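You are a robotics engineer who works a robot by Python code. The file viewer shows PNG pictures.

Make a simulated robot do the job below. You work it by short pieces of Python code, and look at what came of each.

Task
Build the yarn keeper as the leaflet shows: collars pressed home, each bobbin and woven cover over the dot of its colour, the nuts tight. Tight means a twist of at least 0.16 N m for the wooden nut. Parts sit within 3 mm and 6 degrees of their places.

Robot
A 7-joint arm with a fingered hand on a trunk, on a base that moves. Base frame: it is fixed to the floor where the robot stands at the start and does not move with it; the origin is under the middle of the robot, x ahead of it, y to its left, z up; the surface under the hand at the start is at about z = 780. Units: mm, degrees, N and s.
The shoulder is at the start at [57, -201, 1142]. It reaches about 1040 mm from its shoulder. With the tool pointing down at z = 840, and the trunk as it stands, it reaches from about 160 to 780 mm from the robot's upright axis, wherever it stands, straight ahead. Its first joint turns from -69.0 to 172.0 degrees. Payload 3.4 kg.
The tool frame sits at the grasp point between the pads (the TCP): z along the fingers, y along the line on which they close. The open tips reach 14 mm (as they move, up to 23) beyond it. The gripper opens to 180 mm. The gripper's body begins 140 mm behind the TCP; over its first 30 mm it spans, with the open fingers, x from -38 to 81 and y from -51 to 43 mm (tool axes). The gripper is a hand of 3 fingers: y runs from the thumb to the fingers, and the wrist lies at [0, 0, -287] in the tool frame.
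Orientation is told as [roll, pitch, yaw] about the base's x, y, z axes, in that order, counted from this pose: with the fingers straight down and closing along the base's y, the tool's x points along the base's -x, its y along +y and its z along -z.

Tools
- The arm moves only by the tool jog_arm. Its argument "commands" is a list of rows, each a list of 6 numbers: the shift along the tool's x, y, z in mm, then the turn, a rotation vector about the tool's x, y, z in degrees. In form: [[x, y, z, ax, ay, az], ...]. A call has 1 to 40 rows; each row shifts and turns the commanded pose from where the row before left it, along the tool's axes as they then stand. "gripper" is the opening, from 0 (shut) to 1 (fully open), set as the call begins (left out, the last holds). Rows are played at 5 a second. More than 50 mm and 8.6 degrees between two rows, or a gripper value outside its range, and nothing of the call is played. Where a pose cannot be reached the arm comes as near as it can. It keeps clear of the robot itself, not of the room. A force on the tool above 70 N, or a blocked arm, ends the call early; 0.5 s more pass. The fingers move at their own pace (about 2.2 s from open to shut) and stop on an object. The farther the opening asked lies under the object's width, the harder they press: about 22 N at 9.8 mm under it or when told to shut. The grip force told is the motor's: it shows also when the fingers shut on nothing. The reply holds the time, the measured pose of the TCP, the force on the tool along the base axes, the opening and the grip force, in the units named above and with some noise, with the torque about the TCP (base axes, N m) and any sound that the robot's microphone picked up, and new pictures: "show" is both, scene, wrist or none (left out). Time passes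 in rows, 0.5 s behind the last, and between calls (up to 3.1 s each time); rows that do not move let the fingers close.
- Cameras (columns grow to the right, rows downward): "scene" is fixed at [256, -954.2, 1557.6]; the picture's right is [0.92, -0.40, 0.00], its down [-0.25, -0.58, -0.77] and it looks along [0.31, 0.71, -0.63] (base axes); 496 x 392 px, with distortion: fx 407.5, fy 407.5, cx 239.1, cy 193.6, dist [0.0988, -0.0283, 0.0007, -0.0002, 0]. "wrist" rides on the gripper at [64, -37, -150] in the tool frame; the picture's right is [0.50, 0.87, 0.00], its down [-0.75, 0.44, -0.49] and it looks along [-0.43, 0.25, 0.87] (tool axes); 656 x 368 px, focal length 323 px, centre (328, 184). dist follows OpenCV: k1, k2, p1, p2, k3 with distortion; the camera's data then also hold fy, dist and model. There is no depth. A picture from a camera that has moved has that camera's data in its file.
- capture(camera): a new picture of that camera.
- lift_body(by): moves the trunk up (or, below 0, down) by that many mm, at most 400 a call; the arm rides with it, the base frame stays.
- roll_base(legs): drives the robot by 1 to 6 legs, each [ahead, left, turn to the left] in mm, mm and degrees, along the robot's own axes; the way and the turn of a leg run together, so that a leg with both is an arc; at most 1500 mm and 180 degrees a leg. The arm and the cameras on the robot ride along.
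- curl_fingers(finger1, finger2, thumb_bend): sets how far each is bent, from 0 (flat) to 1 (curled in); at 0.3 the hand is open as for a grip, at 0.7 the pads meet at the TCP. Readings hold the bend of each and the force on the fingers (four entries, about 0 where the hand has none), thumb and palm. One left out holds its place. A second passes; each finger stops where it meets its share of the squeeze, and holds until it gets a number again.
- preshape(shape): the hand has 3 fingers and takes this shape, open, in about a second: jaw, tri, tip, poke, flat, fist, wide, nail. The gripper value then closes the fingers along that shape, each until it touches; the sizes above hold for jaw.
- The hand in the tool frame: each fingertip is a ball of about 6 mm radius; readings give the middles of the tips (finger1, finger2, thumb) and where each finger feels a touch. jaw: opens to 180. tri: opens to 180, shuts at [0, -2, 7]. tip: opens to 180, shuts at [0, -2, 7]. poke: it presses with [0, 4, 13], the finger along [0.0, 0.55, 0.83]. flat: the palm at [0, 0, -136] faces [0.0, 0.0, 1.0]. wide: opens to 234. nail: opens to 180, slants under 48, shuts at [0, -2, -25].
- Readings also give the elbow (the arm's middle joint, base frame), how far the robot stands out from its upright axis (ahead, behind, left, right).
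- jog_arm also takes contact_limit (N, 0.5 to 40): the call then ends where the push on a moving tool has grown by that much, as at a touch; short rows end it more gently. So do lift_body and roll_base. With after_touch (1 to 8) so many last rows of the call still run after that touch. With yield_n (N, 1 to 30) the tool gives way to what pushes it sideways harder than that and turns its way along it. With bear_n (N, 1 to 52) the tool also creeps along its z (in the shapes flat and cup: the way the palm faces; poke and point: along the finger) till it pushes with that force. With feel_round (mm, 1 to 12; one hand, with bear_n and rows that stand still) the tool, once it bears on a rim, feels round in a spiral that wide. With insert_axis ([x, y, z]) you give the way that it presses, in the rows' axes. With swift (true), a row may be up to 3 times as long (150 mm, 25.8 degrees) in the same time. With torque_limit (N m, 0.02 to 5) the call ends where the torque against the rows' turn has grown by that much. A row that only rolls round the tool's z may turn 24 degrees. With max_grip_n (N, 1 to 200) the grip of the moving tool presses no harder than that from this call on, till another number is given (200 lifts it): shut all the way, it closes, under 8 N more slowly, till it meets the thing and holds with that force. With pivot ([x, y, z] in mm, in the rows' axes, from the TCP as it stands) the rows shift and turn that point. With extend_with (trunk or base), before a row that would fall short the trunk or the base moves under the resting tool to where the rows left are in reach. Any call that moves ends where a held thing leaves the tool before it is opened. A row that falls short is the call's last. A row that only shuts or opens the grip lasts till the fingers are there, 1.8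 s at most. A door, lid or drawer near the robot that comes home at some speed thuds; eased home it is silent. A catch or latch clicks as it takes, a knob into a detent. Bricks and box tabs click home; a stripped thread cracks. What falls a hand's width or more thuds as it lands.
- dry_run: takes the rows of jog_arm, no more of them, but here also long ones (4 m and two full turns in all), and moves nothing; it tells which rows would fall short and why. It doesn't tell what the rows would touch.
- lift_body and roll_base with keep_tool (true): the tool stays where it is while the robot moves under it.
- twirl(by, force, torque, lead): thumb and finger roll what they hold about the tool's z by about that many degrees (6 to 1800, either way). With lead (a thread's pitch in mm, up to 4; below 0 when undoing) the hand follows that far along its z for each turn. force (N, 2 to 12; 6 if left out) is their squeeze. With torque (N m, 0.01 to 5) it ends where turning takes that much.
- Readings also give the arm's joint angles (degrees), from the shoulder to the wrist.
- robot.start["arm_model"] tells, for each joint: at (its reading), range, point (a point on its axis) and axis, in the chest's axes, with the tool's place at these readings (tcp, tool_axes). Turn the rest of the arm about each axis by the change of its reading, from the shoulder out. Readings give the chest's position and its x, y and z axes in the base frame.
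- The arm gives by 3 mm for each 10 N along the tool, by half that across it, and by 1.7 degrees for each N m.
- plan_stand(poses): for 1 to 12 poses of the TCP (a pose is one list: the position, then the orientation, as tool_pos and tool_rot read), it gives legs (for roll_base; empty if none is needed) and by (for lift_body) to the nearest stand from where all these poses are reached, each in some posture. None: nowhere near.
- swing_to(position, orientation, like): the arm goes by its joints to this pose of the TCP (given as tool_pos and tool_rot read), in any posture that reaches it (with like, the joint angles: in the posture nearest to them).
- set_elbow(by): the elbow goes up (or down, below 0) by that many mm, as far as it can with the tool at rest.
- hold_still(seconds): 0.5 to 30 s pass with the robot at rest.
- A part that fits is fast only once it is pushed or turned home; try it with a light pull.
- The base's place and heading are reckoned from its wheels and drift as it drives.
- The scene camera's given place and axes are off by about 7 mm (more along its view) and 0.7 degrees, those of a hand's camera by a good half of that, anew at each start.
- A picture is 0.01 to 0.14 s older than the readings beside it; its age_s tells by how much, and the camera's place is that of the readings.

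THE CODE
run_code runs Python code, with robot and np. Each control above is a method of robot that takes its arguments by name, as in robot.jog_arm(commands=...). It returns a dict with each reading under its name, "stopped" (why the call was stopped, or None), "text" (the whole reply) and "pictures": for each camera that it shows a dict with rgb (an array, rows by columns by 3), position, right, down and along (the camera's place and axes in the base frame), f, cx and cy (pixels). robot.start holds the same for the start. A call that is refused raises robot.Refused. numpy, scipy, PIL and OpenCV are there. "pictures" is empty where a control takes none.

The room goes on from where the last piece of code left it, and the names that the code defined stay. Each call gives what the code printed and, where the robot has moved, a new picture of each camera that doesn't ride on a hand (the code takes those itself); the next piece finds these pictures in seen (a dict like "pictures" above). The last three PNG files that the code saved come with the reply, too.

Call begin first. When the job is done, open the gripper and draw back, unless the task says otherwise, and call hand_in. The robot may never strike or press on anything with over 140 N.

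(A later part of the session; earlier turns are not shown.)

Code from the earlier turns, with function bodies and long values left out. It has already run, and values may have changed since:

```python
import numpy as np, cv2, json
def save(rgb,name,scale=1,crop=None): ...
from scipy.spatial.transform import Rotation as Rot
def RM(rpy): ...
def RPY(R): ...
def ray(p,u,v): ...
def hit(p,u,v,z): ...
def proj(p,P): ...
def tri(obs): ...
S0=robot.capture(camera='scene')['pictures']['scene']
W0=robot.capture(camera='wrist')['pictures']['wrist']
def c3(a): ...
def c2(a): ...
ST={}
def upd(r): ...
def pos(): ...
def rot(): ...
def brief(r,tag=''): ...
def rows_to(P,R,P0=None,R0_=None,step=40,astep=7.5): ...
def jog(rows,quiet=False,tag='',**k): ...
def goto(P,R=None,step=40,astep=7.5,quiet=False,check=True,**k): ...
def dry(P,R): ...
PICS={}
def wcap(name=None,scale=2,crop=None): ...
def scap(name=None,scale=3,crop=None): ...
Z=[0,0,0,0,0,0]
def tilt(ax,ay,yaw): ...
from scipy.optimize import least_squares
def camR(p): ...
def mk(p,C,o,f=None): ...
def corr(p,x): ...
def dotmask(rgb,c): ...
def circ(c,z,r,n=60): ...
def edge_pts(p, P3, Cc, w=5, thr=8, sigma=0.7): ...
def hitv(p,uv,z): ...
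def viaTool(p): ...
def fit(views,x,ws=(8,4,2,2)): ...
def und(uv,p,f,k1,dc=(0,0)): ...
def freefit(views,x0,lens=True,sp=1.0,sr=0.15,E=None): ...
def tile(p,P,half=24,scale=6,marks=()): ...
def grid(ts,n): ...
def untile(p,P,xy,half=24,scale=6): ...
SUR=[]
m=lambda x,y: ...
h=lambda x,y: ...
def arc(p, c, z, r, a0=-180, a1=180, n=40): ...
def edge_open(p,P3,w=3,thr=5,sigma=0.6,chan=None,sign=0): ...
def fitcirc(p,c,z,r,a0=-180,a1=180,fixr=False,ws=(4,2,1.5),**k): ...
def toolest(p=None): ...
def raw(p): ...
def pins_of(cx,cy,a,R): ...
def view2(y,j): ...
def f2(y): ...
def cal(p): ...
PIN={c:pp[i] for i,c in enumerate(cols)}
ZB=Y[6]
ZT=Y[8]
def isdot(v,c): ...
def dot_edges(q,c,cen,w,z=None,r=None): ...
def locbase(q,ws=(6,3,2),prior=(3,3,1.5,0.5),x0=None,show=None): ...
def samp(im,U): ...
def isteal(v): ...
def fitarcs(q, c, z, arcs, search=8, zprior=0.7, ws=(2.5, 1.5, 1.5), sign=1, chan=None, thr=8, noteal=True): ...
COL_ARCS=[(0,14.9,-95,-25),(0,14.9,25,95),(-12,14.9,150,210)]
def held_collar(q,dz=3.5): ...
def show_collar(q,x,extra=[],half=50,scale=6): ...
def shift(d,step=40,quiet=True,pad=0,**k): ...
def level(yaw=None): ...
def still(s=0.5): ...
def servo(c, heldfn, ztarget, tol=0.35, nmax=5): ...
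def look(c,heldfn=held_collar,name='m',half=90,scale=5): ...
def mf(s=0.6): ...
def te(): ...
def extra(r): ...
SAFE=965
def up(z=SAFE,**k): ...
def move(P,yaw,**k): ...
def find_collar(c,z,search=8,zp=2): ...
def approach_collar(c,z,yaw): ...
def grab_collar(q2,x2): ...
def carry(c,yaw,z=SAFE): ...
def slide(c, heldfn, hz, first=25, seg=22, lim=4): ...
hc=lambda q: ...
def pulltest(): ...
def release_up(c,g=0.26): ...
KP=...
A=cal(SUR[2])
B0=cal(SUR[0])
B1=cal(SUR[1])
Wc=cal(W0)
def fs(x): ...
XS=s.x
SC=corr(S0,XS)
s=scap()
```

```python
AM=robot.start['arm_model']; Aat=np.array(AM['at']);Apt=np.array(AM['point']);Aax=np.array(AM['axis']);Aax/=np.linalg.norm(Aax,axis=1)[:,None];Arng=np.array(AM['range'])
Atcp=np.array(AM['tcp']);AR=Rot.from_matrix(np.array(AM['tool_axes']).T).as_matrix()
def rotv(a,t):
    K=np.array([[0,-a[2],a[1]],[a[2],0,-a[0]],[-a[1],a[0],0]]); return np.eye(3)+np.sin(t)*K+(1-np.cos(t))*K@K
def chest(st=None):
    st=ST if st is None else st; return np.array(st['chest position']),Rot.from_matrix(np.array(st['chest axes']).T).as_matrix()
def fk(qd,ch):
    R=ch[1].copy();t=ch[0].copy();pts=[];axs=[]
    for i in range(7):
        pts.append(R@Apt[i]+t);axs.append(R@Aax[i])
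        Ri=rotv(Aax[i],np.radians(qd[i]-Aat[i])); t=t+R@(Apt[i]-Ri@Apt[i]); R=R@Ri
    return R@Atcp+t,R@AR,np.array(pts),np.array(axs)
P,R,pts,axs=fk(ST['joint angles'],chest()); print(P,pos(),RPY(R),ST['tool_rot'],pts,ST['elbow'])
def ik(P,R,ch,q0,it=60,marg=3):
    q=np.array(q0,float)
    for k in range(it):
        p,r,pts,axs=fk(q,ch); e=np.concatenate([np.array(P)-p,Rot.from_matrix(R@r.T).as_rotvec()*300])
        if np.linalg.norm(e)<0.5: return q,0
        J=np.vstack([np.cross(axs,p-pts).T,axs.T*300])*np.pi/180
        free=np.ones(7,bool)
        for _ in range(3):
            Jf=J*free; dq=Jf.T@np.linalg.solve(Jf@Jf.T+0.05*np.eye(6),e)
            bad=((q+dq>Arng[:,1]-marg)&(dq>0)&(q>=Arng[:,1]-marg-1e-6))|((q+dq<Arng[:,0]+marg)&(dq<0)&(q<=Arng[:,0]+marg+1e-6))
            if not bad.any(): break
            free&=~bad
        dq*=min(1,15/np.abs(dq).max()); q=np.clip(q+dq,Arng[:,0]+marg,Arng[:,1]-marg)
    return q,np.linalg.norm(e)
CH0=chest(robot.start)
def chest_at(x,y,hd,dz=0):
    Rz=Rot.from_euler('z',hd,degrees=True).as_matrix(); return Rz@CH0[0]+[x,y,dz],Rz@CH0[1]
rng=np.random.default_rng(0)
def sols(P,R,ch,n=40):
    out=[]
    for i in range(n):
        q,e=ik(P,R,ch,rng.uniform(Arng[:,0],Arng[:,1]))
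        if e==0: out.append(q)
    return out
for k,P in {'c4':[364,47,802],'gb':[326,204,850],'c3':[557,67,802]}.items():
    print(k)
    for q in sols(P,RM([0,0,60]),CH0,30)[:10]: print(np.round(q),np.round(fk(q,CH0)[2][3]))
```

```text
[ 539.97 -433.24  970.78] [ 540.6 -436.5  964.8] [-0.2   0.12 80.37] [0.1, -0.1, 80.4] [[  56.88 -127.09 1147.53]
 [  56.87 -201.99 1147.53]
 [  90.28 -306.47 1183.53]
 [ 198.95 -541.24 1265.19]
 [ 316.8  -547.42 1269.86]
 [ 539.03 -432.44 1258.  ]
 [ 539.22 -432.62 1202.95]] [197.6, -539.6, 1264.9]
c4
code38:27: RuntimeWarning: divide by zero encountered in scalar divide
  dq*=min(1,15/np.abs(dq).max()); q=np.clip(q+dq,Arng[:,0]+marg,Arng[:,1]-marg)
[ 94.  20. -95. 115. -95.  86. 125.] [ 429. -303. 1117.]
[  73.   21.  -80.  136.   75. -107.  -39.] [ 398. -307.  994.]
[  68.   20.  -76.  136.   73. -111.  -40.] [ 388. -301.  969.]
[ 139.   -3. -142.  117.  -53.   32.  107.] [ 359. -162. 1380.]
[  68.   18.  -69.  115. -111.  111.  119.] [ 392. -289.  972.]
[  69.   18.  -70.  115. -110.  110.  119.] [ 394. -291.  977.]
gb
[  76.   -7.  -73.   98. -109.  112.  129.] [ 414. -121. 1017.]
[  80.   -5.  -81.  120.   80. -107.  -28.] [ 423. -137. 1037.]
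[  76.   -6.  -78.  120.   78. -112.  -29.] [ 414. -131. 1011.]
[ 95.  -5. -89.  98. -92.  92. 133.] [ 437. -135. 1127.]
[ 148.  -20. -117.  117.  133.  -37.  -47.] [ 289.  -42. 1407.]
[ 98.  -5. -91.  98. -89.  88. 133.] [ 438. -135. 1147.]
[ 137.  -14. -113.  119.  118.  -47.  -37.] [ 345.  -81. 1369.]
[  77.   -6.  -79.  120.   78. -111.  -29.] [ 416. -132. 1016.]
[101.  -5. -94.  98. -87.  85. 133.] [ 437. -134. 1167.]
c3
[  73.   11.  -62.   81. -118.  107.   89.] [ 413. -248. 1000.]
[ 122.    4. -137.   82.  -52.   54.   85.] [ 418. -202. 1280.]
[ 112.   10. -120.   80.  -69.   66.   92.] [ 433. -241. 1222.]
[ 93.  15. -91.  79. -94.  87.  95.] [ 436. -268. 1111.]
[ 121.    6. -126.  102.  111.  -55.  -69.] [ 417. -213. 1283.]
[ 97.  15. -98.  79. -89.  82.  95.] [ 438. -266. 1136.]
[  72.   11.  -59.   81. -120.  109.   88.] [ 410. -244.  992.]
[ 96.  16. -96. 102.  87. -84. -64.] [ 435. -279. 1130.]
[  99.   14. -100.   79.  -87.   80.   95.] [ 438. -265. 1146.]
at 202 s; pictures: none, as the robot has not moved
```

```python
TG={'pin g':[*PIN['g'],820],'pin b':[*PIN['b'],820],'pin y':[*PIN['y'],820],'pin r':[*PIN['r'],820],'pin w':[*PIN['w'],820],'pin y hi':[*PIN['y'],1000],'c3':[557.5,67,802],'c4':[364,47,802],'c5':[292,428,802],'gb':[327,202,850],'wb':[373,305,850],'yb':[630,257,850],'bb':[685,-221,845],'bc':[674,-135,850],'rc':[710,135,850],'yc':[740,250,850],'gc':[676,414,850],'wc':[793,-164,850],'n5':[600,300,800]}
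qs=np.array([100,20,-95,100,-85,80,90.])
def bestik(P,ch,R=None,yaws=(60,)):
    best=(1e9,None)
    for yw in yaws:
        for q0 in (qs,[120,10,-125,80,-60,60,90],[80,40,-70,80,-100,100,60]):
            q,e=ik(P,RM([0,0,yw]) if R is None else R,ch,q0)
            if e<best[0]: best=(e,q)
            if e==0: return best
    return best
import warnings; warnings.filterwarnings('ignore')
for st in [(0,0,0,0),(0,150,0,0),(0,150,15,0),(0,150,30,0),(0,150,0,-80)]:
    ch=chest_at(*st); print(st,{k:int(bestik(P,ch)[0]) for k,P in TG.items()})
ch=chest_at(0,150,0)
for k,P in TG.items():
    e,q=bestik(P,ch); print(k,int(e),np.round(q),np.round(fk(q,ch)[2][3]))
```

```text
(0, 0, 0, 0) {'pin g': 0, 'pin b': 0, 'pin y': 0, 'pin r': 0, 'pin w': 0, 'pin y hi': 0, 'c3': 0, 'c4': 0, 'c5': 128, 'gb': 0, 'wb': 0, 'yb': 9, 'bb': 0, 'bc': 0, 'rc': 0, 'yc': 60, 'gc': 126, 'wc': 0, 'n5': 26}
(0, 150, 0, 0) {'pin g': 0, 'pin b': 0, 'pin y': 0, 'pin r': 0, 'pin w': 0, 'pin y hi': 0, 'c3': 0, 'c4': 0, 'c5': 0, 'gb': 0, 'wb': 0, 'yb': 0, 'bb': 0, 'bc': 0, 'rc': 0, 'yc': 1, 'gc': 34, 'wc': 0, 'n5': 0}
(0, 150, 15, 0) {'pin g': 0, 'pin b': 0, 'pin y': 0, 'pin r': 0, 'pin w': 0, 'pin y hi': 0, 'c3': 0, 'c4': 0, 'c5': 0, 'gb': 0, 'wb': 0, 'yb': 0, 'bb': 0, 'bc': 0, 'rc': 0, 'yc': 0, 'gc': 0, 'wc': 0, 'n5': 0}
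(0, 150, 30, 0) {'pin g': 0, 'pin b': 0, 'pin y': 0, 'pin r': 0, 'pin w': 0, 'pin y hi': 0, 'c3': 0, 'c4': 15, 'c5': 0, 'gb': 0, 'wb': 0, 'yb': 0, 'bb': 0, 'bc': 0, 'rc': 0, 'yc': 0, 'gc': 0, 'wc': 0, 'n5': 0}
(0, 150, 0, -80) {'pin g': 0, 'pin b': 0, 'pin y': 0, 'pin r': 0, 'pin w': 0, 'pin y hi': 0, 'c3': 0, 'c4': 0, 'c5': 0, 'gb': 0, 'wb': 0, 'yb': 0, 'bb': 0, 'bc': 0, 'rc': 0, 'yc': 4, 'gc': 36, 'wc': 3, 'n5': 0}
pin g 0 [ 102.   88. -100.   83.  -89.   85.   25.] [ 100. -434. 1140.]
pin b 0 [ 100.   75. -100.   66.  -86.   84.   20.] [ 188. -414. 1143.]
pin y 0 [  98.   68. -100.   42.  -83.   84.    3.] [ 232. -395. 1139.]
pin r 0 [  99.   78. -101.   48.  -84.   84.   -0.] [ 168. -421. 1140.]
pin w 0 [ 102.   92. -100.   74.  -89.   85.   12.] [  77. -436. 1138.]
pin y hi 0 [115.  64. -93.  35. -97. 104.   0.] [ 247. -381. 1203.]
c3 0 [  99.   35. -100.   91.  -89.   81.   86.] [ 392. -244. 1145.]
c4 0 [ 101.   46. -103.  127.  -94.   80.  112.] [ 349. -304. 1152.]
c5 0 [ 98. -18. -99.  87. -88.  81. 135.] [ 414.   97. 1144.]
gb 0 [104.  18. -97. 120. -87.  82. 132.] [ 432. -136. 1183.]
wb 0 [103.   4. -97. 100. -85.  83. 126.] [ 442.  -43. 1178.]
yb 0 [100.   4. -97.  57. -83.  86.  83.] [ 443.  -46. 1159.]
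bb 0 [100.  47. -98.  57. -85.  86.  39.] [ 341. -313. 1152.]
bc 0 [101.  44. -98.  66. -85.  86.  51.] [ 356. -295. 1157.]
rc 0 [100.  12. -97.  47. -83.  87.  65.] [ 440.  -98. 1155.]
yc 1 [  99.  -17. -144.    5.  -36.   87.   50.] [ 420.   81. 1126.]
gc 34 [ 97. -20. -90.  23. -90.  85.  73.] [ 408.  111. 1139.]
wc 0 [  99.   15. -144.    5.  -36.   87.   18.] [ 434. -134. 1127.]
n5 0 [ 96.  -0. -99.  58. -86.  82.  88.] [ 442.  -17. 1133.]
at 202 s; pictures: none, as the robot has not moved
```

```python
move([400,-400,1000],60,gripper=1.0)
print(dry([240,-380,1000],[0,0,60]))
move([240,-380,1000],60); still(); p=wcap('a',2); print(ST['joint angles'],ST['elbow'],ST['stands out'])
```

```text
every row is in reach
fingertips at the last pose, as now bent (base frame): [[157.0, -429.0, 992.0], [239.0, -285.0, 993.0], [322.0, -428.0, 993.0]]
[-57.0, 76.4, 93.3, 134.5, -72.9, 115.7, 64.2] [-2.8, -583.0, 1133.2] [336.0, 257.0, 239.0, 660.0]
at 206 s; pictures: scene, a.png
```

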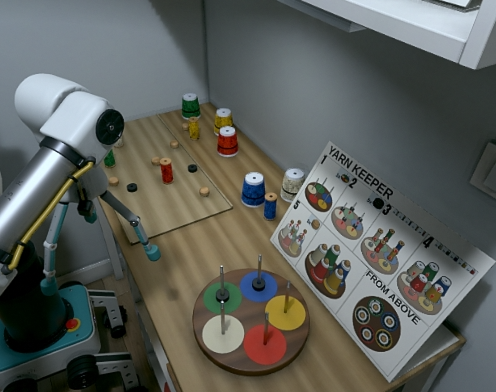

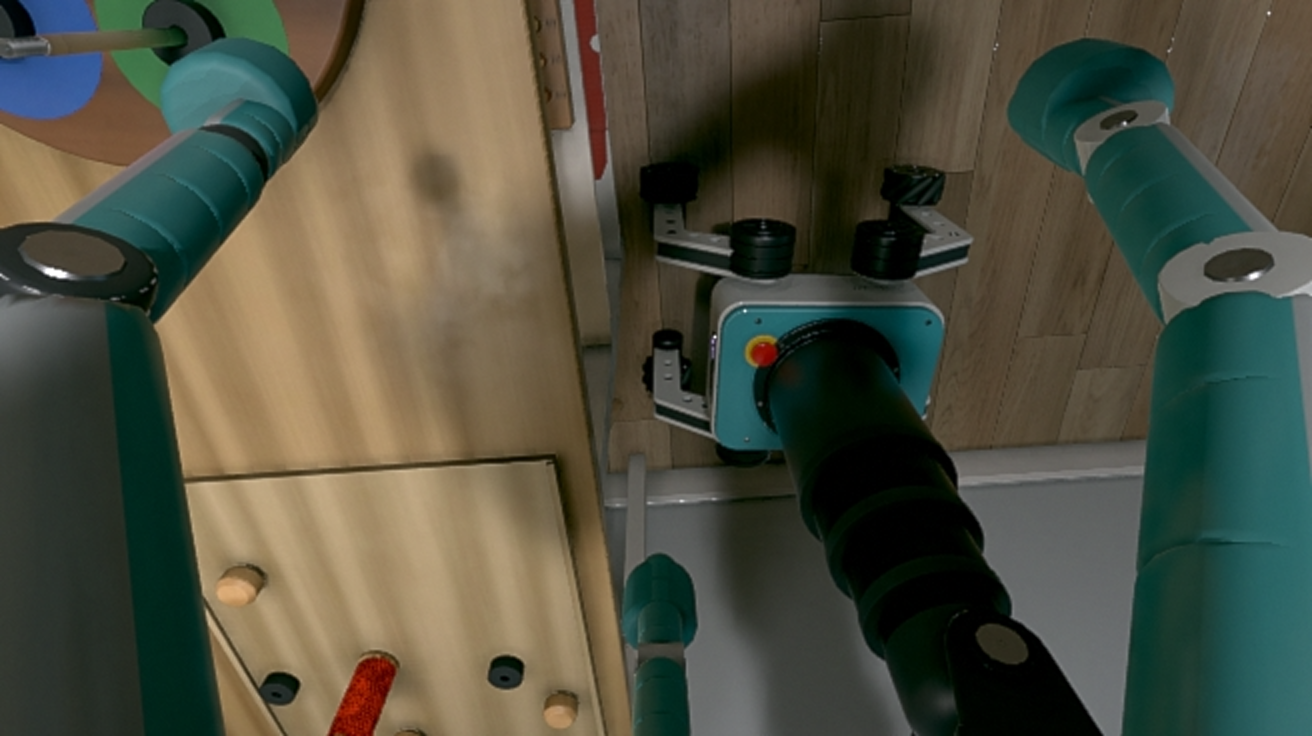

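```python
q=cal(p)
for k,uv in {'leg':(636,455),'skirt':(860,457),'skirt2':(1100,441),'wheelFL':(641,372),'wheelFR':(640,182),'cab':(608,300),'cab2':(607,430)}.items(): print(k,hit(q,*h(*uv),0 if 'wheel' not in k else 50))
move([400,-400,1020],60,gripper=0.28)
print(ST['joint angles'])
r=upd(robot.roll_base(legs=[[0,150,0]])); print(r['text'])
```

```text
leg [267.09 420.77   0.  ]
skirt [-229.73  425.91    0.  ]
skirt2 [-751.58  381.76    0.  ]
wheelFL [254.9  180.93  50.  ]
wheelFR [ 255.53 -186.48   50.  ]
cab [318.45  50.18   0.  ]
cab2 [329.07 353.87   0.  ]
[-57.8, 96.1, 84.1, 110.1, -80.0, 108.2, 57.8]
clock: 209.8
tool_pos: [398.8, -264.1, 1015.8]
tool_rot: [0.3, -0.6, 59.6]
ft_force: [0.0, -0.1, -0.3]
wrist_torque: [0.05, -0.02, 0.02]
opening: 50.6
finger_force: 0.0
shape: tip
bend: [0.59, 0.59, 0.59]
finger forces: [0.0, 0.0, 0.0, 0.1, 0.0, 0.0]
fingertips: [[27.0, 16.7, 6.5], [-26.7, 15.7, 7.2], [0.3, -32.0, 6.7]]
joint angles: [-57.9, 95.2, 84.0, 109.7, -80.4, 108.0, 56.6]
elbow: [108.9, -435.8, 1192.8]
trunk travel left (down, up): [-273.0, 270.0]
robot x, y, heading: [0.6, 146.5, -0.0]
stands out: [480.0, 264.0, 253.0, 661.0]
chest position: [30.7, 135.6, 1166.5]
chest axes: [[0.995, -0.0012, -0.1003], [0.0022, 1.0, 0.0097], [0.1003, -0.0098, 0.9949]]
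at 210 s; pictures: scene
```

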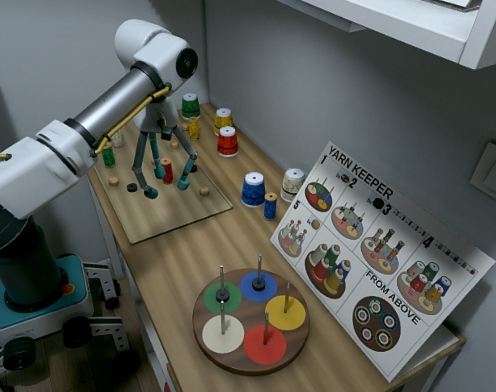

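```python
still(1.0)
ch=chest(); q0=np.array(ST['joint angles']); Pt=[400,-280,1020]
q1,e=ik(Pt,RM([0,0,60]),ch,[115,85,-96,110,-80,105,56]); print(q0,q1,e)
for s_ in np.linspace(0,1,7):
    P,R,pts,_=fk(q0+(q1-q0)*s_,ch); print(np.round(P),np.round(RPY(R)),np.round(pts[3]))
r=upd(robot.swing_to(position=Pt,orientation=[0,0,60],like=[float(v) for v in q1])); print(r['text'])
```

```text
[-57.6  96.1  84.1 110.5 -80.1 108.2  58.3] [119.25  84.4  -92.45 107.79 -81.65 109.53  54.51] 0
[ 395. -260. 1019.] [-0. -0. 60.] [ 113. -449. 1187.]
[ 385. -284. 1022.] [-1.  0. 57.] [  92. -452. 1192.]
[ 378. -297. 1018.] [ 0. -1. 55.] [  78. -454. 1184.]
[ 377. -296. 1011.] [ 1. -2. 54.] [  76. -454. 1171.]
[ 384. -288. 1007.] [ 2. -3. 56.] [  86. -454. 1163.]
[ 393. -279. 1009.] [ 1. -2. 58.] [ 101. -452. 1167.]
[ 400. -280. 1020.] [-0.  0. 60.] [ 111. -450. 1184.]
clock: 217.6
tool_pos: [400.3, -280.4, 1019.9]
tool_rot: [0.5, -0.2, 59.7]
ft_force: [-0.3, 0.1, 0.7]
wrist_torque: [0.02, 0.01, -0.01]
opening: 50.6
finger_force: 0.0
shape: tip
bend: [0.59, 0.59, 0.59]
finger forces: [0.0, 0.1, 0.0, 0.0, 0.0, 0.0]
fingertips: [[27.0, 16.7, 6.5], [-26.7, 15.7, 7.2], [0.3, -32.0, 6.7]]
joint angles: [-54.6, 94.6, 83.0, 107.3, -80.8, 110.4, 53.5]
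elbow: [108.0, -437.8, 1181.0]
trunk travel left (down, up): [-273.0, 270.0]
robot x, y, heading: [0.8, 145.7, -0.2]
stands out: [480.0, 264.0, 252.0, 656.0]
chest position: [34.9, 139.3, 1157.0]
chest axes: [[0.9939, -0.0017, -0.11], [0.0024, 1.0, 0.0061], [0.11, -0.0063, 0.9939]]
at 218 s; pictures: scene
```

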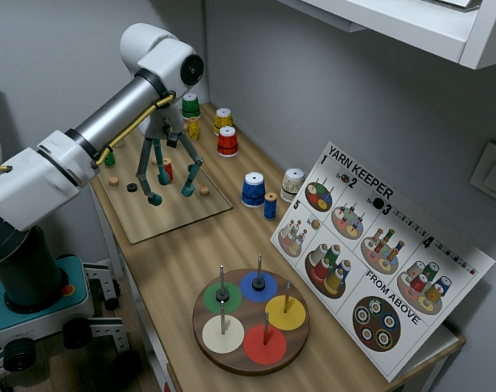

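```python
ch=chest(); q0=np.array(ST['joint angles'])
for Pt in ([450,-100,1020],[450,60,1020],[420,200,1020],[400,330,1020]):
    q1,e=ik(Pt,RM([0,0,60]),ch,[110,35,-100,105,-85,95,90]); print(Pt,np.round(q1),e,dry(Pt,[0,0,60]).split('\n')[0])
    print([np.round(fk(q0+(q1-q0)*s_,ch)[0]).tolist() for s_ in np.linspace(0,1,7)])
```

```text
[450, -100, 1020] [118.  62. -94. 109. -75. 101.  78.] 0 every row is in reach
[[398.0, -274.0, 1023.0], [383.0, -285.0, 1009.0], [386.0, -262.0, 985.0], [406.0, -208.0, 973.0], [428.0, -144.0, 978.0], [442.0, -100.0, 995.0], [450.0, -100.0, 1020.0]]
[450, 60, 1020] [116.  40. -92. 107. -72.  96.  98.] 0 every row is in reach
[[398.0, -274.0, 1023.0], [379.0, -287.0, 997.0], [392.0, -239.0, 964.0], [427.0, -141.0, 957.0], [448.0, -28.0, 981.0], [445.0, 52.0, 1005.0], [450.0, 60.0, 1020.0]]
[420, 200, 1020] [115.  20. -90. 101. -71.  93. 112.] 0 would fall short: row 5 (row 5: joint 2 at its end (1 is at the shoulder); short by 91.0 mm and 0.0 degrees; another posture of the arm reaches the last pose; with extend_with the robot looks for a place from which the rows are in reach)
[[398.0, -274.0, 1023.0], [376.0, -292.0, 988.0], [401.0, -226.0, 947.0], [448.0, -89.0, 953.0], [460.0, 67.0, 1002.0], [427.0, 180.0, 1031.0], [420.0, 200.0, 1020.0]]
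[400, 330, 1020] [115.   0. -89.  86. -71.  92. 117.] 0 would fall short: row 5, 6, 7 (row 5: joint 2 at its end (1 is at the shoulder); short by 43.0 mm and 0.0 degrees; another posture of the arm reaches the last pose; with extend_with the robot looks for a place from which the rows are in reach)
[[398.0, -274.0, 1023.0], [375.0, -305.0, 979.0], [413.0, -226.0, 926.0], [479.0, -56.0, 942.0], [485.0, 144.0, 1018.0], [420.0, 291.0, 1055.0], [400.0, 330.0, 1020.0]]
at 218 s; pictures: scene
```

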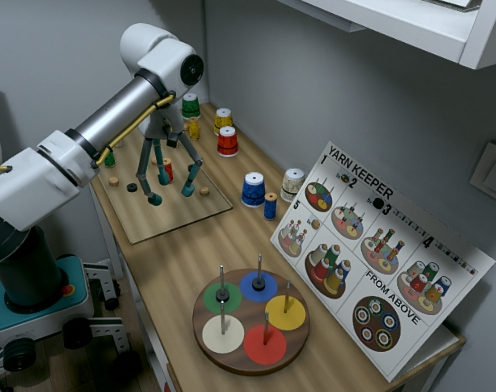

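```python
Pt=[430,-130,1040]
q1,e=ik(Pt,RM([0,0,60]),ch,[115,60,-95,110,-80,100,78]); print(q1,e)
try:
    r=upd(robot.swing_to(position=Pt,orientation=[0,0,60],like=[float(v) for v in q1])); print(r['text'])
except robot.Refused as ex: print(ex)
```

```text
[119.69  66.89 -91.82 110.61 -74.09 105.17  75.54] 0
clock: 224.9
tool_pos: [430.1, -130.4, 1040.5]
tool_rot: [0.2, 0.1, 60.1]
ft_force: [0.3, -0.3, 0.2]
wrist_torque: [0.0, 0.0, -0.01]
opening: 50.6
finger_force: 0.0
shape: tip
bend: [0.59, 0.59, 0.59]
finger forces: [0.0, 0.0, 0.0, 0.0, 0.1, 0.1]
fingertips: [[27.0, 16.7, 6.5], [-26.7, 15.7, 7.2], [0.3, -32.0, 6.7]]
joint angles: [-55.4, 113.6, 82.5, 111.2, -72.6, 103.4, 75.8]
elbow: [212.0, -397.2, 1240.9]
trunk travel left (down, up): [-264.0, 279.0]
robot x, y, heading: [0.8, 145.7, -0.2]
stands out: [532.0, 264.0, 252.0, 622.0]
chest position: [34.5, 140.9, 1158.6]
chest axes: [[0.994, -0.0017, -0.1094], [0.0023, 1.0, 0.0051], [0.1094, -0.0054, 0.994]]
at 225 s; pictures: scene
```

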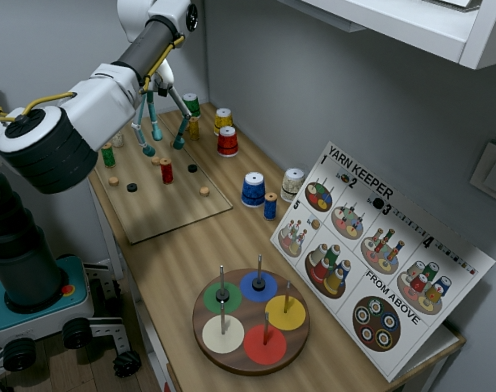

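```python
ch=chest(); q0=np.array(ST['joint angles'])
Pt=[430,240,1060]
q1,e=ik(Pt,RM([0,0,60]),ch,[115,15,-92,100,-75,95,110]); print(q1,e,dry(Pt,[0,0,60]).split('\n')[0])
for s_ in np.linspace(0,1,7):
    P,R,pts,_=fk(q0+(q1-q0)*s_,ch); print(np.round(P),np.round(RPY(R)),np.round(pts[3]))
```

```text
[117.36  13.34 -87.51  92.14 -68.98  96.37 110.3 ] 0 would fall short: row 3, 4 (row 3: joint 2 at its end (1 is at the shoulder); short by 40.0 mm and 0.0 degrees; another posture of the arm reaches the last pose; with extend_with the robot looks for a place from which the rows are in reach)
[ 426. -124. 1044.] [-0.  0. 60.] [ 214. -395. 1241.]
[ 409. -226. 1046.] [ 4. -7. 34.] [ 105. -433. 1207.]
[ 411. -228. 1006.] [ 21. -14.  18.] [  76. -436. 1103.]
[ 454. -121.  989.] [ 38. -18.  17.] [ 152. -398. 1013.]
[ 479.   46. 1030.] [ 42. -19.  32.] [ 289. -324. 1016.]
[ 447.  189. 1067.] [ 28. -14.  52.] [ 397. -224. 1128.]
[ 430.  240. 1060.] [-0. -0. 60.] [ 407. -113. 1296.]
at 225 s; pictures: scene
```

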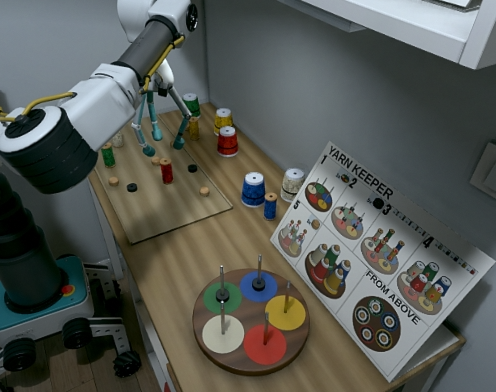

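```python
try:
    r=upd(robot.swing_to(position=Pt,orientation=[0,0,60],like=[float(v) for v in q1])); print(r['text'])
except robot.Refused as ex: print(ex)
p=wcap('a')
```

```text
clock: 232.4
tool_pos: [430.8, 239.4, 1059.3]
tool_rot: [0.3, -0.1, 60.0]
ft_force: [-0.5, 1.1, 0.2]
wrist_torque: [0.0, 0.0, 0.03]
opening: 50.6
finger_force: 0.1
shape: tip
bend: [0.59, 0.59, 0.59]
finger forces: [0.0, 0.0, 0.0, 0.0, 0.1, 0.1]
fingertips: [[27.0, 16.7, 6.5], [-26.7, 15.7, 7.2], [0.3, -32.0, 6.7]]
joint angles: [117.4, 13.1, -86.9, 92.3, -69.0, 96.6, 110.9]
elbow: [406.9, -108.7, 1299.1]
trunk travel left (down, up): [-265.0, 278.0]
robot x, y, heading: [0.8, 145.7, -0.2]
stands out: [540.0, 264.0, 252.0, 322.0]
chest position: [36.4, 143.3, 1157.7]
chest axes: [[0.9938, -0.0021, -0.1114], [0.0023, 1.0, 0.0021], [0.1114, -0.0023, 0.9938]]
at 232 s; pictures: scene, a.png
```

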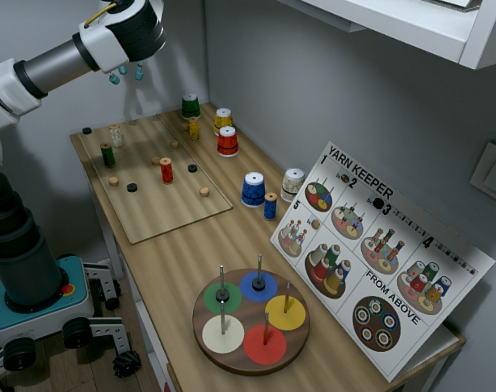

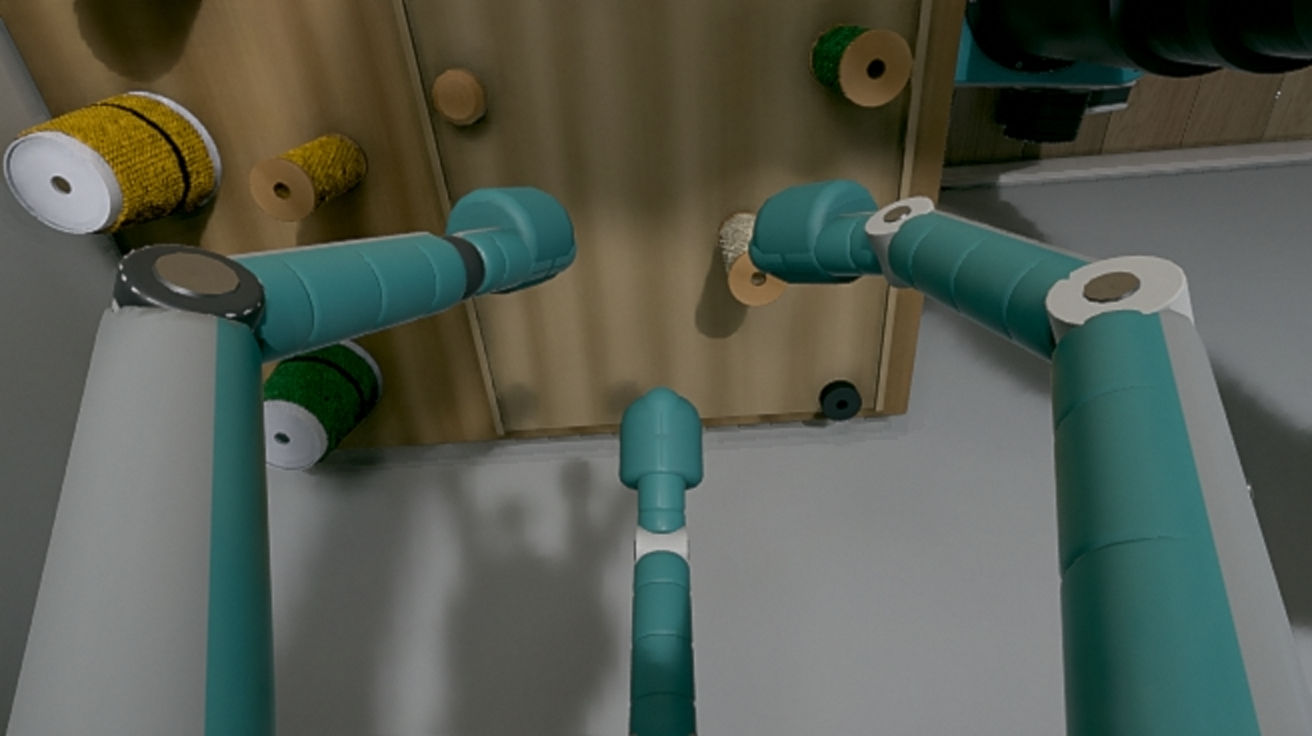

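```python
SV=[]
for P,yaw in [([400,300,990],60),([340,310,930],70),([580,290,990],30),([600,160,990],-10)]:
    move(P,yaw,gripper=1.0) if P[2]>950 else move(P[:2]+[950],yaw); still(0.8); SV.append(wcap()); print(pos(),ST['joint angles'],ST['elbow'])
save(grid([p['rgb'] for p in SV[:2]],1),'m1.png',2); save(grid([p['rgb'] for p in SV[2:]],1),'m2.png',2)
```

```text
[398.7 299.4 990.4] [115.3, 4.2, -90.1, 93.0, -72.0, 90.5, 118.6] [421.6, -53.0, 1267.4]
[340.6 311.6 950.1] [112.8, 1.2, -90.8, 100.7, -74.7, 86.8, 118.8] [424.3, -30.0, 1250.6]
[580.2 290.4 990. ] [113.1, 1.0, -95.7, 60.8, -73.3, 93.2, 119.1] [424.8, -30.7, 1251.8]
[601.1 160.9 988.8] [114.7, 17.5, -98.8, 72.0, -73.0, 92.5, 153.3] [412.1, -142.5, 1254.9]
at 242 s; pictures: scene, m1.png, m2.png
```

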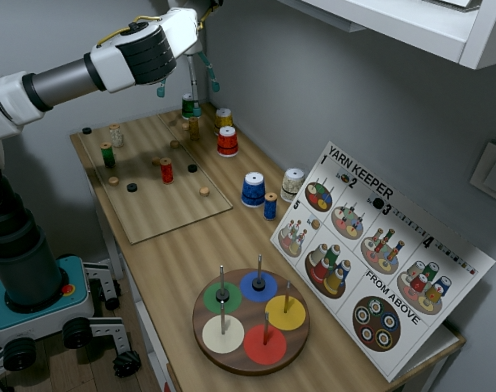

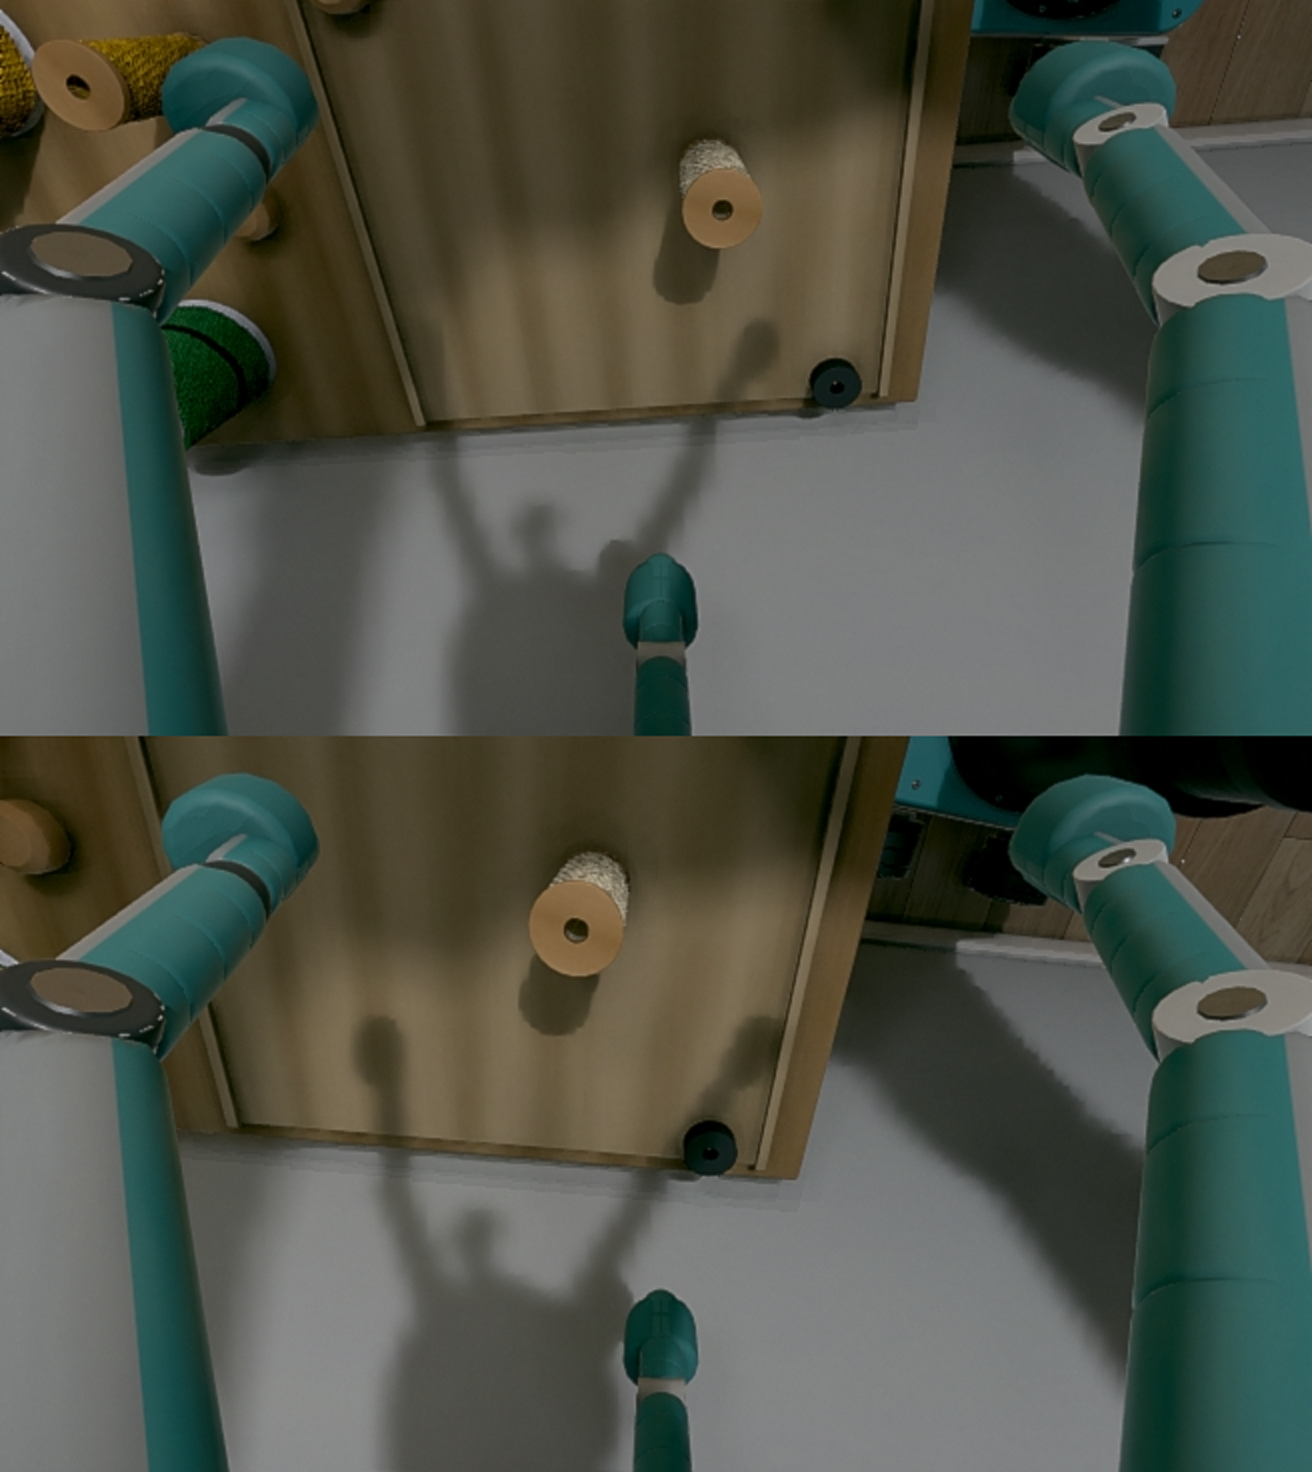

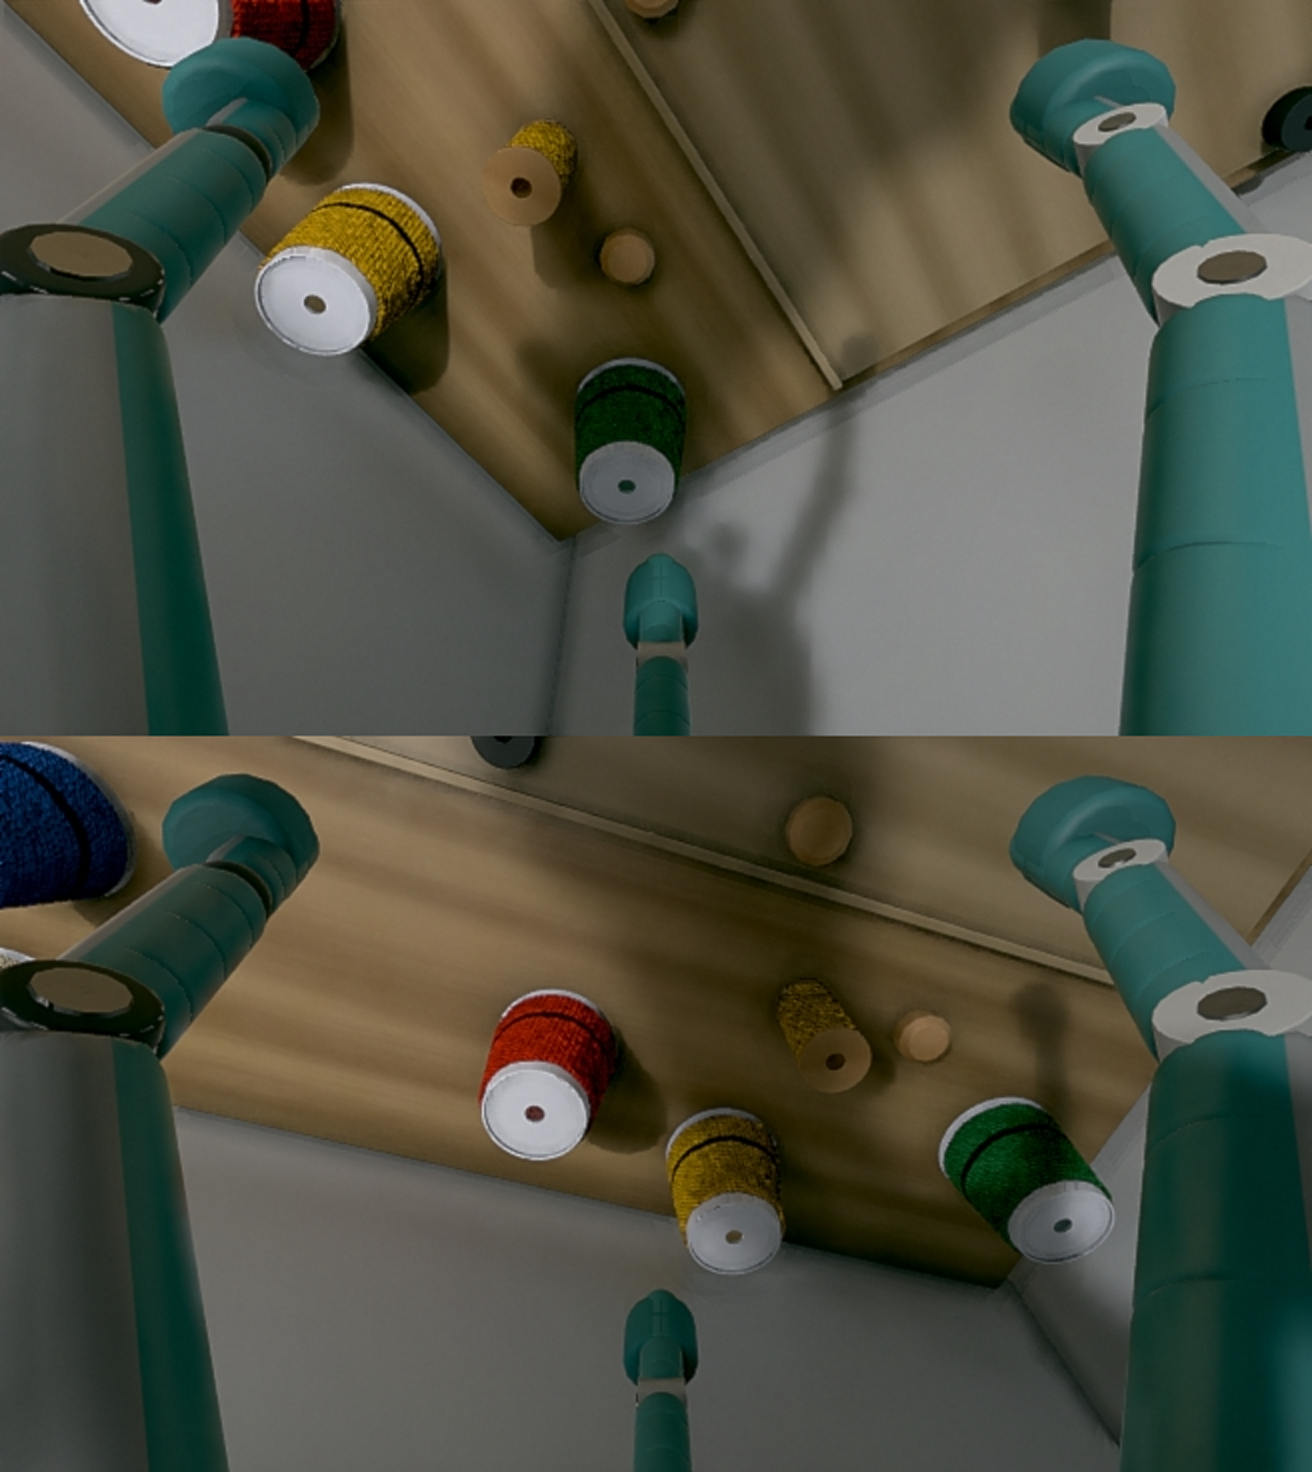

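```python
Q=[cal(p) for p in SV]; Qa=cal(PICS['a'])
H=lambda x,y:(c2(x),c2(y%736))
obs={'c5':[(Q[0],*H(836,387)),(Q[1],*H(710,1154)),(Qa,*H(842,404))],'wb':[(Q[0],*H(722,210)),(Q[1],*H(576,930)),(Qa,*H(759,279))],
'yb':[(Q[0],*H(78,87)),(Q[2],*H(521,186)),(Q[3],*H(835,1061)),(Qa,*H(282,190))],'yc':[(Q[2],*H(314,304)),(Q[3],*H(734,1237)),(Qa,*H(61,184))],
'gc':[(Q[2],*H(627,486)),(Q[3],*H(1063,1226)),(Qa,*H(282,438))],'n5':[(Q[2],*H(627,261)),(Q[3],*H(924,1040))],'n4':[(Q[3],*H(820,833)),(Qa,*H(457,98))],
'tbl fl':[(Q[0],*H(917,400)),(Q[1],*H(799,1178)),(Qa,*H(905,414))],'tbl bl':[(Q[2],*H(563,541)),(Q[3],*H(1000,1287))],'rim':[(Q[0],*H(421,425)),(Q[1],*H(232,1127)),(Q[2],*H(838,387))],'rim2':[(Q[0],*H(883,396)),(Q[1],*H(761,1169))]}
for k,o in obs.items(): print(k,*tri(o))
print('rc',hit(Q[3],*H(535,1113),862),'gb',hit(Qa,*H(876,68),862))
# vertical wall corner
def f(x): 
    o=[]
    for q,uv in [(Q[2],H(573,540)),(Q[2],H(548,735)),(Q[3],H(1010,1280)),(Q[3],H(1120,1445))]:
        d=ray(q,*uv)[:2]; d/=np.linalg.norm(d); v=x-q['position'][:2]; o.append(d[0]*v[1]-d[1]*v[0])
    return o
s=least_squares(f,[780,500]); print('corner',s.x,s.fun)
print('skirting top / foot',hit(Q[0],*H(1200,122),0),hit(Q[0],*H(960,146),0),hit(Q[1],*H(870,925),0),hit(Q[1],*H(1100,945),0))
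print('back edge',hit(Q[3],*H(180,1108),780),hit(Q[3],*H(660,1215),780))
save(grid([tile(Q[i],[292,428,795],50,6) for i in (0,1)],2),'m.png')
```

```text
c5 [291.6  432.68 802.8 ] [array([-0.1,  0.1]), array([ 0.1, -0.6]), array([0.1, 0.3])]
wb [372.43 307.83 865.05] [array([-0.4,  0.2]), array([ 0.2, -0.3]), array([0.2, 0.1])]
yb [632.45 261.8  854.39] [array([0.6, 0.7]), array([-1. , -0.5]), array([-0. , -1.3]), array([-0.8,  0.7])]
yc [747.88 258.85 856.15] [array([-0.3, -0.3]), array([-0.5, -1.1]), array([-0.8,  1.3])]
gc [676.76 424.34 857.84] [array([-1.1, -0.4]), array([ 0.1, -1.5]), array([-0.5,  1.2])]
n5 [624.92 333.85 789.64] [array([-0.8,  0.4]), array([ 0.5, -0.7])]
n4 [546.3  222.47 799.76] [array([-0.5, -0.6]), array([-0.2,  0.6])]
tbl fl [228.18 460.12 773.82] [array([-0.9,  0.1]), array([-0.3,  0.2]), array([ 0.9, -0.3])]
tbl bl [788.27 509.69 770.01] [array([-0.6,  0.4]), array([ 0.3, -0.7])]
rim [551.59 468.84 792.08] [array([-0.5,  0.4]), array([ 0.4, -0.2]), array([ 0. , -0.3])]
rim2 [259.7  442.37 796.78] [array([-0.1, -0.1]), array([0. , 0.2])]
rc [706.45 135.1  862.  ] gb [324.48 200.   862.  ]
corner [785.95 521.5 ] [ 0.99 -1.04  0.27 -0.22]
skirting top / foot [-503.54  401.33    0.  ] [-113.91  440.51    0.  ] [-47.64 451.6    0.  ] [-445.96  415.13    0.  ]
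back edge [830.71 -75.97 780.  ] [806.44 237.79 780.  ]
at 242 s; pictures: m.png
```

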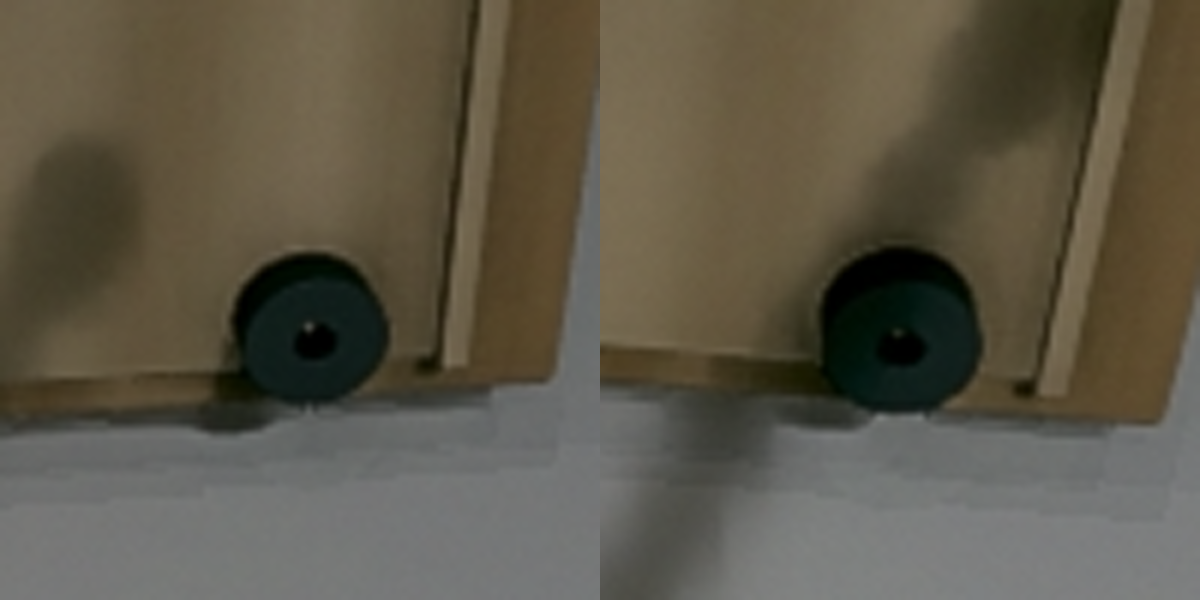

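```python
q=Qa; Rr=q['Re']; o=Rr.T@(q['position']-q['te']); print(o)
u1=np.array([np.cos(np.radians(30)),np.sin(np.radians(30)),0]); n1=np.array([u1[1],-u1[0],0])
for k,uv,off in [('knuckle face',(1110,288),11),('knuckle outer',(1188,285),11),('knuckle inner',(1048,300),11),('distal face',(897,215),7),('distal outer',(935,207),7),('pad inner',(750,240),0),('pad outer',(868,195),5),('link low',(1062,735),0),('link low outer',(1305,735),8)]:
    d=Rr.T@ray(q,*H(*uv)); t=(off-o@n1)/(d@n1); P=o+t*d; print(k,'r',np.round(P@u1,1),'z',np.round(P[2],1))
move([520,100,980],30,gripper=0.25); move([557,67,930],30)
q1,x1=find_collar([557,67],799,10); wcap('a')
```

```text
[  58.25  -36.   -145.23]
knuckle face r 62.5 z -78.5
knuckle outer r 67.3 z -83.5
knuckle inner r 57.2 z -75.7
distal face r 54.6 z -25.1
distal outer r 60.3 z -29.6
pad inner r 27.0 z 20.0
pad outer r 54.6 z -3.8
link low r 35.2 z -114.9
link low outer r 47.1 z -122.6
 collar (array([557.6 ,  70.28, 798.29]), np.float64(0.07), [50, 30]) te [557.29  66.32 930.89]
at 246 s; pictures: scene, a.png
```

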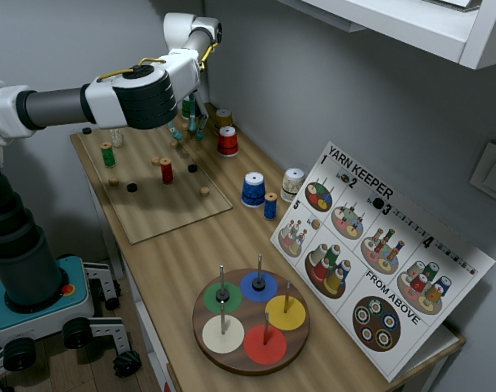

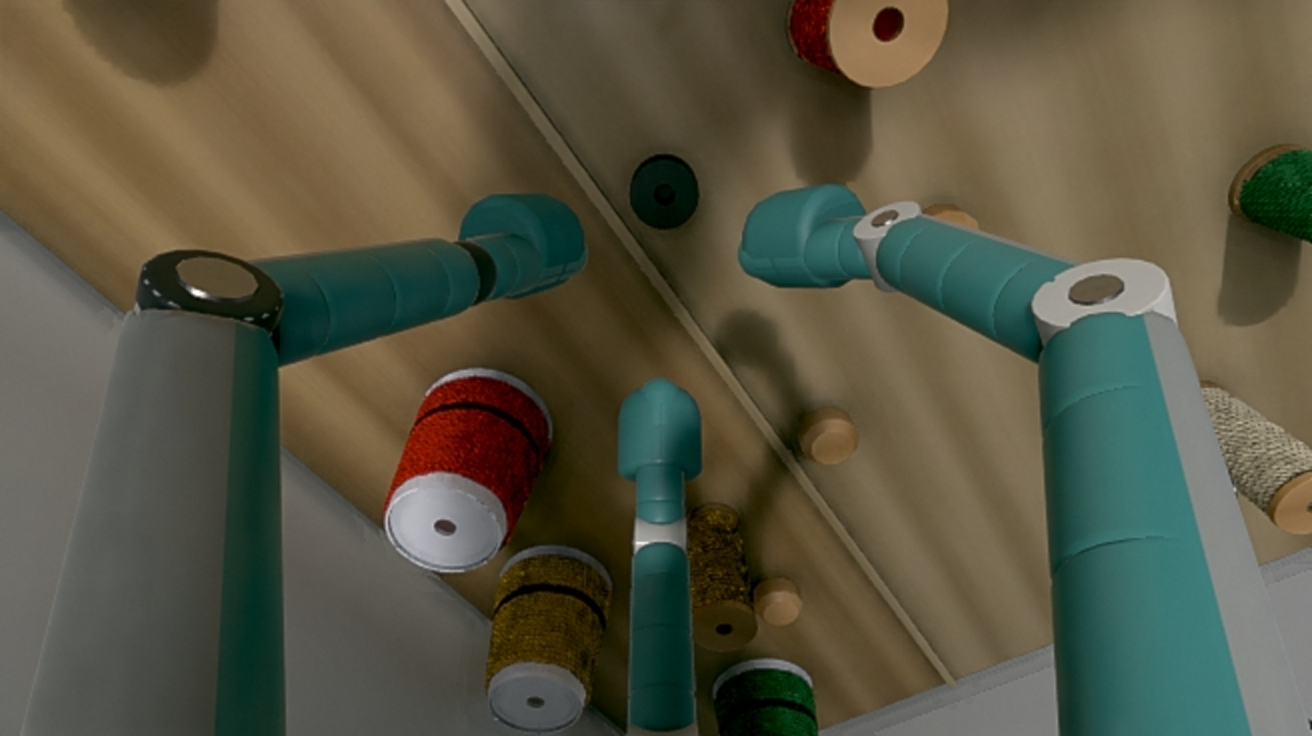

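```python
print(hit(q1,*H(618,215),793),hit(q1,*H(570,150),793))
jog([Z]*3,gripper=0.215,quiet=True)
move([*x1[:2],860],34.5); q1,x1=find_collar(x1,799,3)
level(); shift([*(x1[:2]-q1['te'][:2]),830-q1['te'][2]],step=15)
q2,x2=find_collar(x1,x1[2],3)
shift([*(x2[:2]-q2['te'][:2]),820-q2['te'][2]],step=8,contact_limit=2.5)
q2,x2=find_collar(x2,x2[2],2); shift([*(x2[:2]-q2['te'][:2]),0])
r=shift([0,0,-24],step=2,contact_limit=2.5); print(te(),ST['finger forces'],ST.get('touch'),ST['opening']); wcap('a',4,(200,60,460,260))
```

```text
[580.22  68.93 793.  ] [583.18  35.04 793.  ]
 collar (array([558.25,  69.19, 798.53]), np.float64(0.05), [40, 30]) te [558.12  68.7  859.69]
 collar (array([557.71,  69.9 , 798.77]), np.float64(0.06), [48, 27]) te [557.71  70.13 829.56]
 collar (array([557.76,  69.08, 799.7 ]), np.float64(0.05), [49, 27]) te [556.99  69.69 820.89]
 t 255.1 pos [558.3, 70.7, 803.7] rot [0.1, 0.1, 34.5] F [-0.6, -0.1, 0.9] T [0.05, -0.03, -0.01] open 38.9 gf 0.0 | stop: stopped in row 11: the force on the tool changed by as much as was asked; the commanded pose now lies on the row's line, as far along as the tool got
[558.37  69.86 803.1 ] [0.1, 1.0, 0.0, 0.0, 0.1, 0.0] [None, [-22.9, 12.2, 14.7], None] 38.9
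at 255 s; pictures: scene, a.png
```

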